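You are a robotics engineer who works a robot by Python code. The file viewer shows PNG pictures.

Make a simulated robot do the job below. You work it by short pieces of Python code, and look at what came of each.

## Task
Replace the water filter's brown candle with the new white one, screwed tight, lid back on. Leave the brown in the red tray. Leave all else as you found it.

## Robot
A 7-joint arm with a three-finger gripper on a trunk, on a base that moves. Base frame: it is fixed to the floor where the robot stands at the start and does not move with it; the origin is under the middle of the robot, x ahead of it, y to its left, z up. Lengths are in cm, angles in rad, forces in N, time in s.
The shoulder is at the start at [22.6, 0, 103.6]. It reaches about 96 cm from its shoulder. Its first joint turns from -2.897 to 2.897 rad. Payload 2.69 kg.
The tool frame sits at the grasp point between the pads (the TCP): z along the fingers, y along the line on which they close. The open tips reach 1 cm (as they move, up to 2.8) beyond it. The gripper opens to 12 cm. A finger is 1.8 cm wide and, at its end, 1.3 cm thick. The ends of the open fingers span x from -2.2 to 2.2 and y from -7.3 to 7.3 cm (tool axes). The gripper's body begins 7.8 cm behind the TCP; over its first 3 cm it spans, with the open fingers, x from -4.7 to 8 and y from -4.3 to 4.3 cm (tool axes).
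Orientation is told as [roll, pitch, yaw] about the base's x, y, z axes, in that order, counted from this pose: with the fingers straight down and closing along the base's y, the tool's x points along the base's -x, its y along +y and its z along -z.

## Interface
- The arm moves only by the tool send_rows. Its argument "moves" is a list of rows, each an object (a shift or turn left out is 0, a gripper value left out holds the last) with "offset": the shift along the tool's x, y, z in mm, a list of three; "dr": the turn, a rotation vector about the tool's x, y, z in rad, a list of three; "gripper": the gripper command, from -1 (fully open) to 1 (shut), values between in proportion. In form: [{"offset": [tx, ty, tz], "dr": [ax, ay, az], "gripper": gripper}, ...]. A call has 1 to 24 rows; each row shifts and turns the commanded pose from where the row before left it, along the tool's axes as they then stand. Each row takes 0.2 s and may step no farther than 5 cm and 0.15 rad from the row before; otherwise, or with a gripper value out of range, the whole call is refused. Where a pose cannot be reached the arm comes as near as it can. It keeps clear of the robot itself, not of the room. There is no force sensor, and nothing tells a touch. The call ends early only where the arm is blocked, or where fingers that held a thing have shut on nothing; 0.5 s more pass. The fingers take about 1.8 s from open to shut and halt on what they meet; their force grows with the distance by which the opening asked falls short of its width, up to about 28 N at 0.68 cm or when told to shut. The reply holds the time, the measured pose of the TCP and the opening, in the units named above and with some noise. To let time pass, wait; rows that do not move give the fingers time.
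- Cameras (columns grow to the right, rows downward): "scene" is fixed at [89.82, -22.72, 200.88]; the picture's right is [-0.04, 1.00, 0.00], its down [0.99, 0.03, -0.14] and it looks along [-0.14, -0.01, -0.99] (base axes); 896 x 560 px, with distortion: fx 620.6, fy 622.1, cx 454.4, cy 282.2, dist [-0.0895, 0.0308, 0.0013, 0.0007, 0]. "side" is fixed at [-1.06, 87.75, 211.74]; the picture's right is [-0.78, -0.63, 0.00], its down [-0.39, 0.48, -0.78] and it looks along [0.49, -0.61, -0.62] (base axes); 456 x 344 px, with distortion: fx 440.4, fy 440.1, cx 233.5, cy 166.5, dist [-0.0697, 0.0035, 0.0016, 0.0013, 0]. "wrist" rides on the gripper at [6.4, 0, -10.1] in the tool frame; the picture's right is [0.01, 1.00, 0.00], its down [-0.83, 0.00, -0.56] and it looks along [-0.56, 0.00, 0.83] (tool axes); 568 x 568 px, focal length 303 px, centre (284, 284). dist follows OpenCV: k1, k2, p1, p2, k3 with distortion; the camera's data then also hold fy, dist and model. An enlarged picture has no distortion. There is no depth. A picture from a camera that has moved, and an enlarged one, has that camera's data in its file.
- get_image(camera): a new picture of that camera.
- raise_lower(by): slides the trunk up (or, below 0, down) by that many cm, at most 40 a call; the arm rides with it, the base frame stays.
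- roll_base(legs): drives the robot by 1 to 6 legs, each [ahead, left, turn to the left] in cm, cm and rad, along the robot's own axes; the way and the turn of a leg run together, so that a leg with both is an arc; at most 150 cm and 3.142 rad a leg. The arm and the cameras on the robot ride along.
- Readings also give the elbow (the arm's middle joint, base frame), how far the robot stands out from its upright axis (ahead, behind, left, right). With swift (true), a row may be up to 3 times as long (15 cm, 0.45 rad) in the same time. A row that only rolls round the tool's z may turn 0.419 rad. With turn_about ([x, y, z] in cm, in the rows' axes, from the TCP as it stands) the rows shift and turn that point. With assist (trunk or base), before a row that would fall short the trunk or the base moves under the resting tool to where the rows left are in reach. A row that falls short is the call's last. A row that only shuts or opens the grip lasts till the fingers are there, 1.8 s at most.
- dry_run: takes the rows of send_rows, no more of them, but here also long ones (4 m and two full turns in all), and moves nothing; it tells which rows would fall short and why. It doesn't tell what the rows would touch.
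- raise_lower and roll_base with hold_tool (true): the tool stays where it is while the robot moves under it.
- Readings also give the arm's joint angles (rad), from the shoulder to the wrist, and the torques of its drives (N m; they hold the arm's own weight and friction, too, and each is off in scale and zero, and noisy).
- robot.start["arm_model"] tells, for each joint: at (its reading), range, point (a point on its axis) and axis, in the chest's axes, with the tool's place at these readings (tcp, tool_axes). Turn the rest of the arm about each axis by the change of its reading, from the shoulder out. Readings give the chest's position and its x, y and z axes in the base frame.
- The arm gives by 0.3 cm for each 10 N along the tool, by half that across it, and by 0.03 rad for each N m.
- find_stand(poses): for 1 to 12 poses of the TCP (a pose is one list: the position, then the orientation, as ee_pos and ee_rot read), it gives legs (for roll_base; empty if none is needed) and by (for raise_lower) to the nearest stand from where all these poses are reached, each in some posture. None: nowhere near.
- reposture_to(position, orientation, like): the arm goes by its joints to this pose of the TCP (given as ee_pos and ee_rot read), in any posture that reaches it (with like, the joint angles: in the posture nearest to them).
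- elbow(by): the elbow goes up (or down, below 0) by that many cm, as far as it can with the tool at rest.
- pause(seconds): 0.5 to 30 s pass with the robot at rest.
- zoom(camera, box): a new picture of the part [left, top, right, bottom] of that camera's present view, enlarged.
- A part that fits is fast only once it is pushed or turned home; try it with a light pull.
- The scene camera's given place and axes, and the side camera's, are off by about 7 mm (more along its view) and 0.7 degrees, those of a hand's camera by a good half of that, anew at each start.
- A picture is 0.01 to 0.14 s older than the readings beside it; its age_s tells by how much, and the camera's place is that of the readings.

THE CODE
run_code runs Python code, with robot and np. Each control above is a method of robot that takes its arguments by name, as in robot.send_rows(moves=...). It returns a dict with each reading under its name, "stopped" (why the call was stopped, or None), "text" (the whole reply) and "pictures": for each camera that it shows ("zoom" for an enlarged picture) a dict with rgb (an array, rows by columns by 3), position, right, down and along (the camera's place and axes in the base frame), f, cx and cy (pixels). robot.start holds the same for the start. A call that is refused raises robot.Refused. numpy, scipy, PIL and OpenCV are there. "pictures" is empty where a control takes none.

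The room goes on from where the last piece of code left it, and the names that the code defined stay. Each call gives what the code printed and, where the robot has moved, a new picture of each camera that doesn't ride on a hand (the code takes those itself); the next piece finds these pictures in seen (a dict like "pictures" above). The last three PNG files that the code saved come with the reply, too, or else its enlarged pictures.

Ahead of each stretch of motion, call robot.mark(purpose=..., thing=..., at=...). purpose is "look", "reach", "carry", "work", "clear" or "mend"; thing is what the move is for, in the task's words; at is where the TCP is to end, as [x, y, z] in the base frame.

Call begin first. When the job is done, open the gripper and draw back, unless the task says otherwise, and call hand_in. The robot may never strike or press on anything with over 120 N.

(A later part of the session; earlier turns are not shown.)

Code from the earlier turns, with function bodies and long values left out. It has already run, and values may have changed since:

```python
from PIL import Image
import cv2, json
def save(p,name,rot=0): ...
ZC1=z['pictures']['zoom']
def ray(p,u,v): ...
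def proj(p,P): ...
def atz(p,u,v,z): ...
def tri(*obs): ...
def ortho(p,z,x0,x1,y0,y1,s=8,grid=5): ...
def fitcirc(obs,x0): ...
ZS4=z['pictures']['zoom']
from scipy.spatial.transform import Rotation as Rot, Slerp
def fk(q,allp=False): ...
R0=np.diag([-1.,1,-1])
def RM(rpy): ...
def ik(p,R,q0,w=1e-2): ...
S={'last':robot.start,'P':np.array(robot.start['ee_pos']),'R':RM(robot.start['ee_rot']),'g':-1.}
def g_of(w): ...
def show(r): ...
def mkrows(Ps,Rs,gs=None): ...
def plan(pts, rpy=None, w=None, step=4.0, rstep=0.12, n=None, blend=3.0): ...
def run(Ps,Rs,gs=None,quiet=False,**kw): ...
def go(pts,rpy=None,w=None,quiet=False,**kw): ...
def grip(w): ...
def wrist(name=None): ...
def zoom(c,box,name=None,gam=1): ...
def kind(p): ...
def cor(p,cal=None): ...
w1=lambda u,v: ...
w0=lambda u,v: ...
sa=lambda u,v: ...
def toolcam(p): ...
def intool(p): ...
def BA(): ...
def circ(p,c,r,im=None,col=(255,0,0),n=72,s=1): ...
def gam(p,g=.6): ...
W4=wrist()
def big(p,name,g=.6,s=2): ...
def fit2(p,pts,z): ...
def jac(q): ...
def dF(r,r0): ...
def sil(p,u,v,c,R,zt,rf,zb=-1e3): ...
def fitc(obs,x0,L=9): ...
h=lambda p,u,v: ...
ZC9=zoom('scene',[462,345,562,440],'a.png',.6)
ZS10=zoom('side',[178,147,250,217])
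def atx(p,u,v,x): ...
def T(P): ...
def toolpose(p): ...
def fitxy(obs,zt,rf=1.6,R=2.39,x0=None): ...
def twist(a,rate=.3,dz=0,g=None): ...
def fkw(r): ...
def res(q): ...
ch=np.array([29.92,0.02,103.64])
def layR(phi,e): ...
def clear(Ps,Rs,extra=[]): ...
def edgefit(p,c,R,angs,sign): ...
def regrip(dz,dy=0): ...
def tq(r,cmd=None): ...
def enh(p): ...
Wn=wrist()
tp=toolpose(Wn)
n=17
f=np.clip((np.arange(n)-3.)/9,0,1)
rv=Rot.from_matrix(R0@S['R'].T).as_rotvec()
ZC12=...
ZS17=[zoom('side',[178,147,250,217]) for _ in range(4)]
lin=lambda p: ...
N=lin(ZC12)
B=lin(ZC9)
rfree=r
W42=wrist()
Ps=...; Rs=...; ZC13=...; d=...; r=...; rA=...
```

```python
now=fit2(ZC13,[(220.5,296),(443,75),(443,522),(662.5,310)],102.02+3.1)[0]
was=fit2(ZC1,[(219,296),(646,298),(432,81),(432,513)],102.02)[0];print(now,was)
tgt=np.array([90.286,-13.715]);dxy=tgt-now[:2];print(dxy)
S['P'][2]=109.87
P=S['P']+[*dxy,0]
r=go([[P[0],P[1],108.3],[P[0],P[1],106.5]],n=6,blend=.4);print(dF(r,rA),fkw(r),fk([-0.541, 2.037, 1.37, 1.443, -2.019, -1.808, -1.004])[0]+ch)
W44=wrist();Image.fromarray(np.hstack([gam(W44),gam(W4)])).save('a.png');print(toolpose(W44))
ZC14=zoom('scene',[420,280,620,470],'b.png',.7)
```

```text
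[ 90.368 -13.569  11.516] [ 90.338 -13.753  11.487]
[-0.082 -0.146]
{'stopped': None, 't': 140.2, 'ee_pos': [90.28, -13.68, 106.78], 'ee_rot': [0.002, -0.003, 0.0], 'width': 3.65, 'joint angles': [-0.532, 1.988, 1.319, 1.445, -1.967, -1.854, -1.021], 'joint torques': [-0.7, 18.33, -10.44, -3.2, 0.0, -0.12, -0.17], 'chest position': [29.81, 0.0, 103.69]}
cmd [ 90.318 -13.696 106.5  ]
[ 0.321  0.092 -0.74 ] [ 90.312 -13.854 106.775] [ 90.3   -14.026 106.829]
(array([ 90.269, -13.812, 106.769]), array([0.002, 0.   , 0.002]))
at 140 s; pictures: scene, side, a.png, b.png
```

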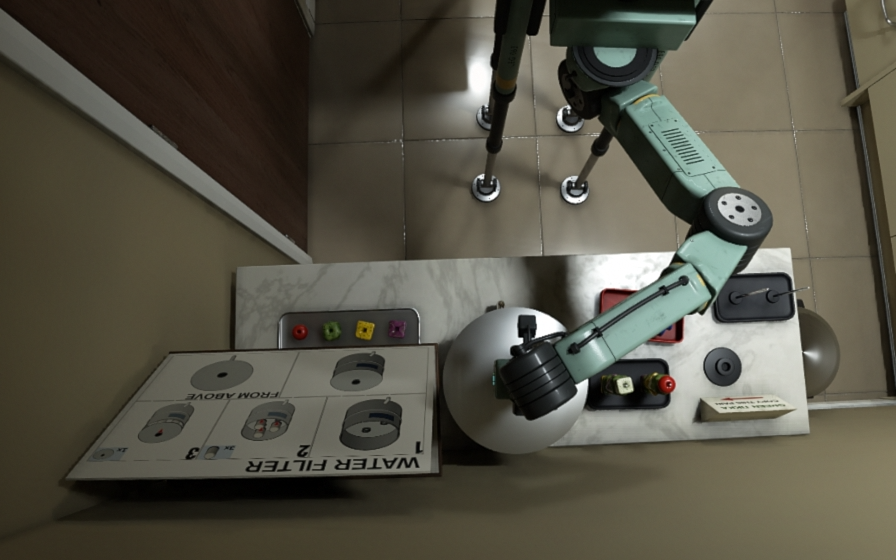

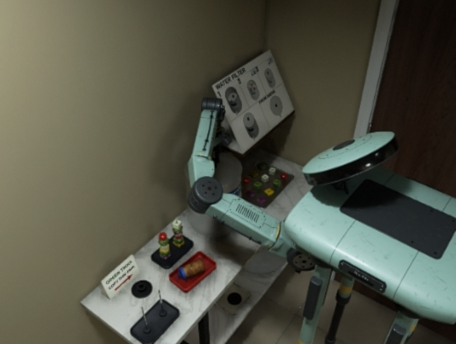

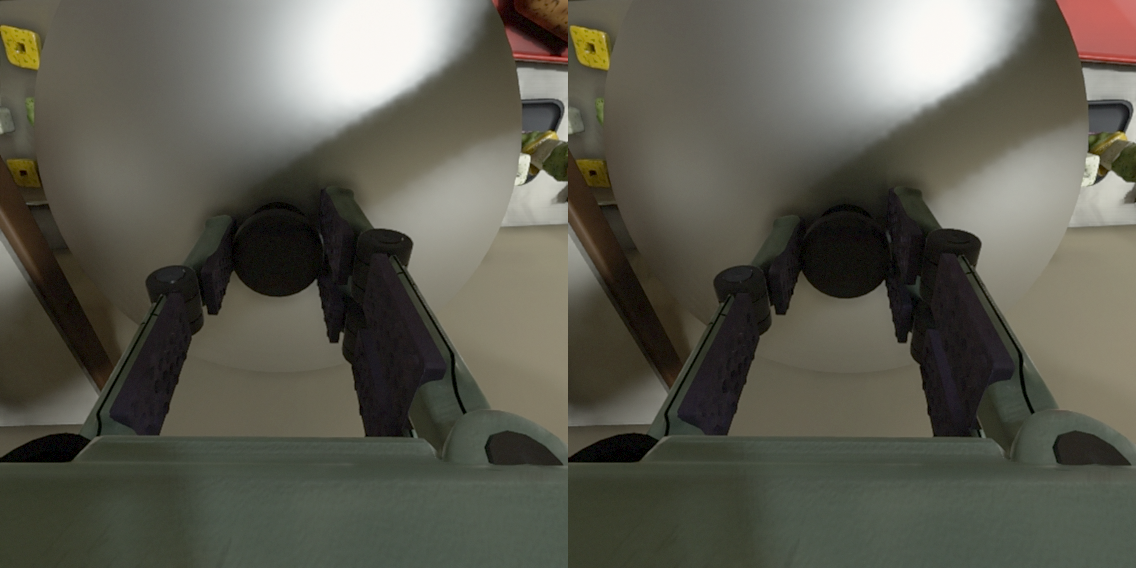

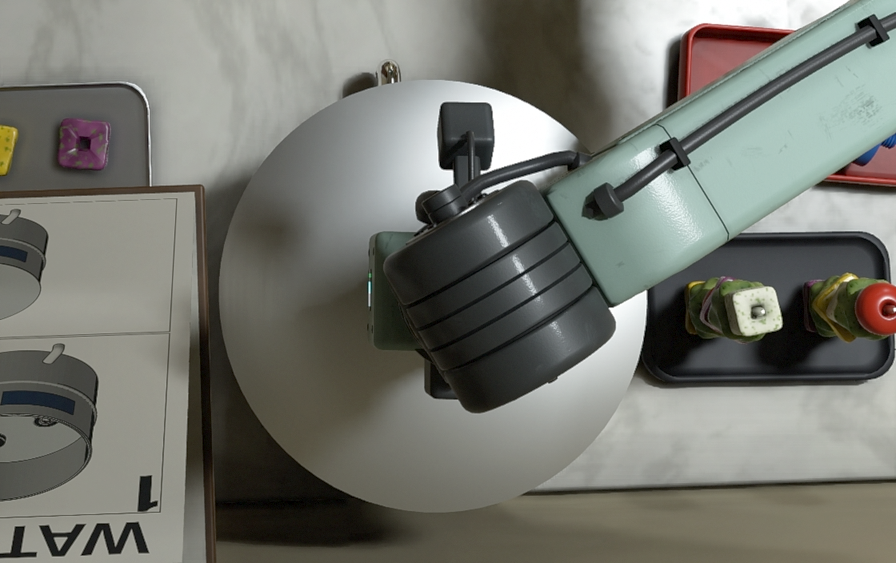

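```python
r=go([S['P']+[0,0,-.35]],n=2);f=dF(r,rA);print(f,fkw(r))
if f[2]<-4:
    robot.mark(purpose='clear',thing="water filter's lid",at=[68,14,111])
    r=grip(6)
    Ps,Rs,_=plan([S['P']+[0,0,7],[68,14,111]],step=4,blend=3)
    gs=[g_of(6)]*2+[-1]*(len(Ps)-2)
    r=run(Ps,Rs,gs)
    ZC15=zoom('scene',[420,280,620,470]);Image.fromarray(np.vstack([gam(ZC15,.7),gam(ZC1,.7)])).save('a.png')
    ZS18=zoom('side',[178,142,250,198]);Image.fromarray(cv2.resize(np.hstack([gam(ZS18,.55),gam(ZS4,.55)]),None,fx=1.6,fy=1.6,interpolation=cv2.INTER_CUBIC)).save('b.png')
    ZC16=zoom('scene',[560,240,840,450],'c.png',.8)
```

```text
{'stopped': None, 't': 140.8, 'ee_pos': [90.28, -13.68, 106.78], 'ee_rot': [0.004, -0.006, -0.002], 'width': 3.65, 'joint angles': [-0.532, 1.986, 1.318, 1.447, -1.963, -1.852, -1.021], 'joint torques': [-0.83, 14.17, -7.31, -1.16, -0.15, -0.2, -0.28], 'chest position': [29.76, 0.01, 103.72]}
cmd [ 90.318 -13.696 106.15 ]
[ -0.599  -0.043 -11.122] [ 90.364 -13.887 106.712]
{'stopped': None, 't': 141.6, 'ee_pos': [90.46, -13.75, 106.26], 'ee_rot': [0.004, -0.006, -0.002], 'width': 6.0, 'joint angles': [-0.536, 1.981, 1.321, 1.457, -1.96, -1.845, -1.025], 'joint torques': [-0.15, 17.56, -9.82, -3.17, -0.04, -0.22, -0.15], 'chest position': [29.81, 0.0, 103.69]}
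{'stopped': None, 't': 144.5, 'ee_pos': [67.98, 14.09, 111.11], 'ee_rot': [-0.002, -0.001, -0.002], 'width': 11.98, 'joint angles': [-1.609, 1.95, 0.873, 2.023, -2.267, -1.953, -0.691], 'joint torques': [-0.06, 12.65, -7.38, -4.77, -0.14, -0.35, -0.21], 'chest position': [29.88, 0.08, 103.43]}
cmd [ 68.  14. 111.]
at 144 s; pictures: scene, side, a.png, b.png, c.png
```

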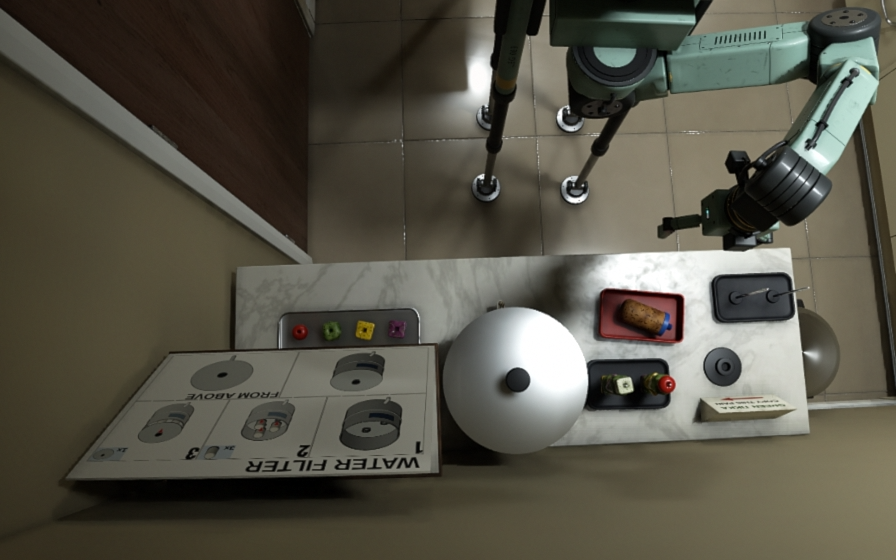

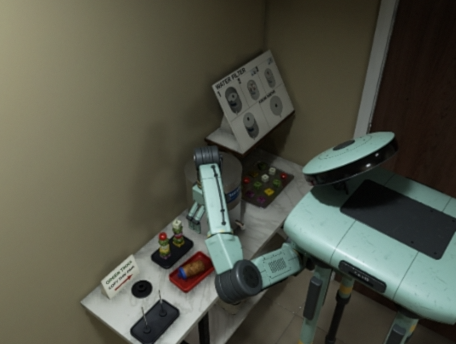

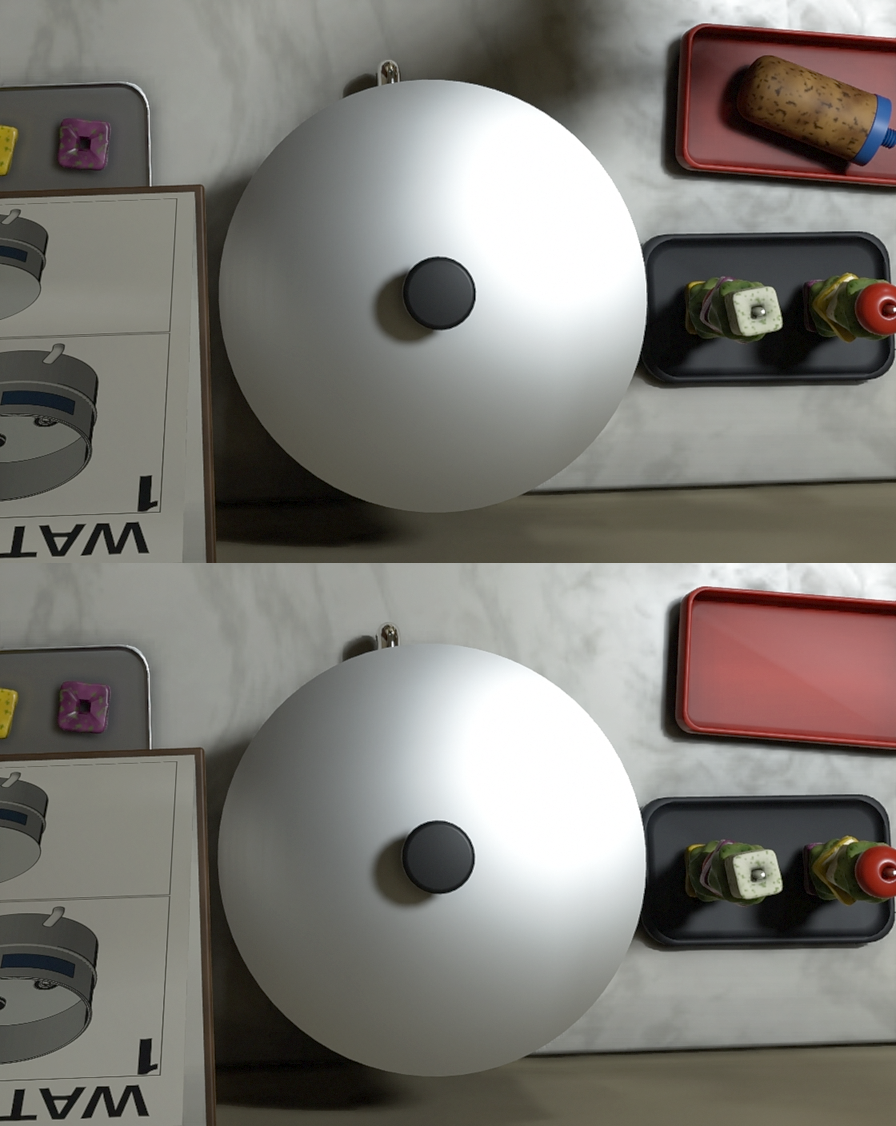

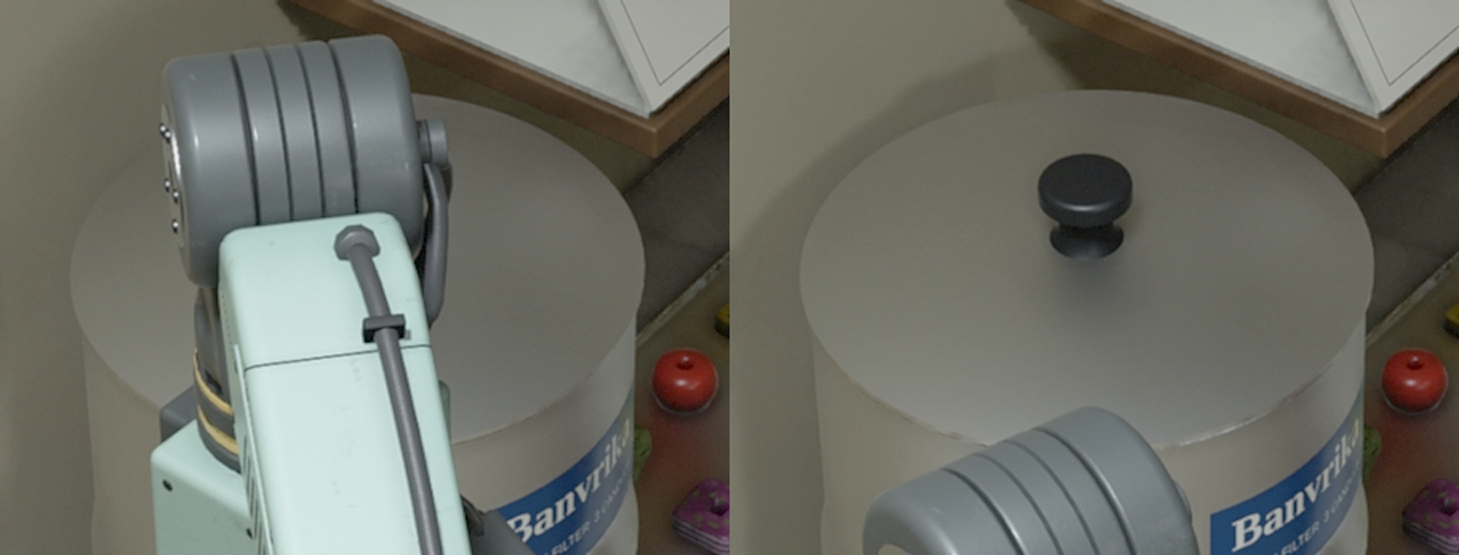

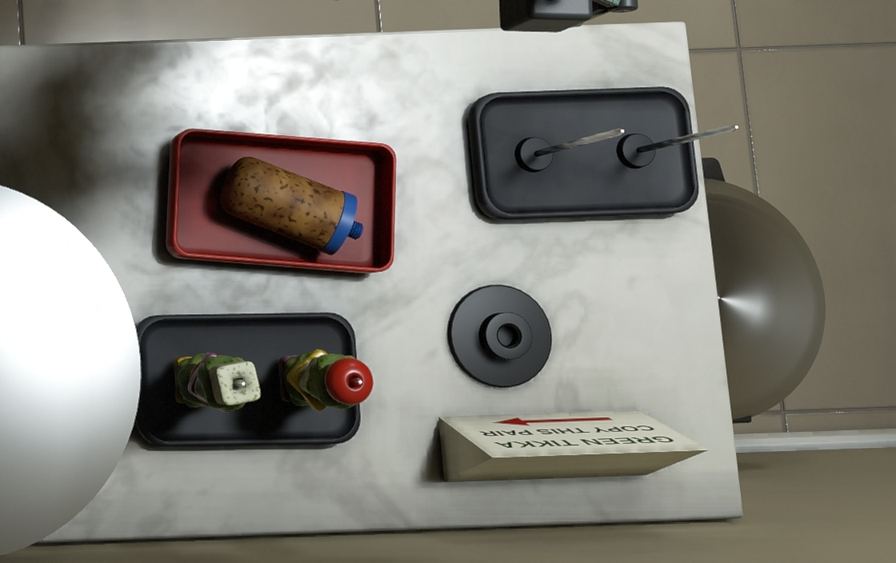

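Request:
hand_in()

```text
Handed in.
```

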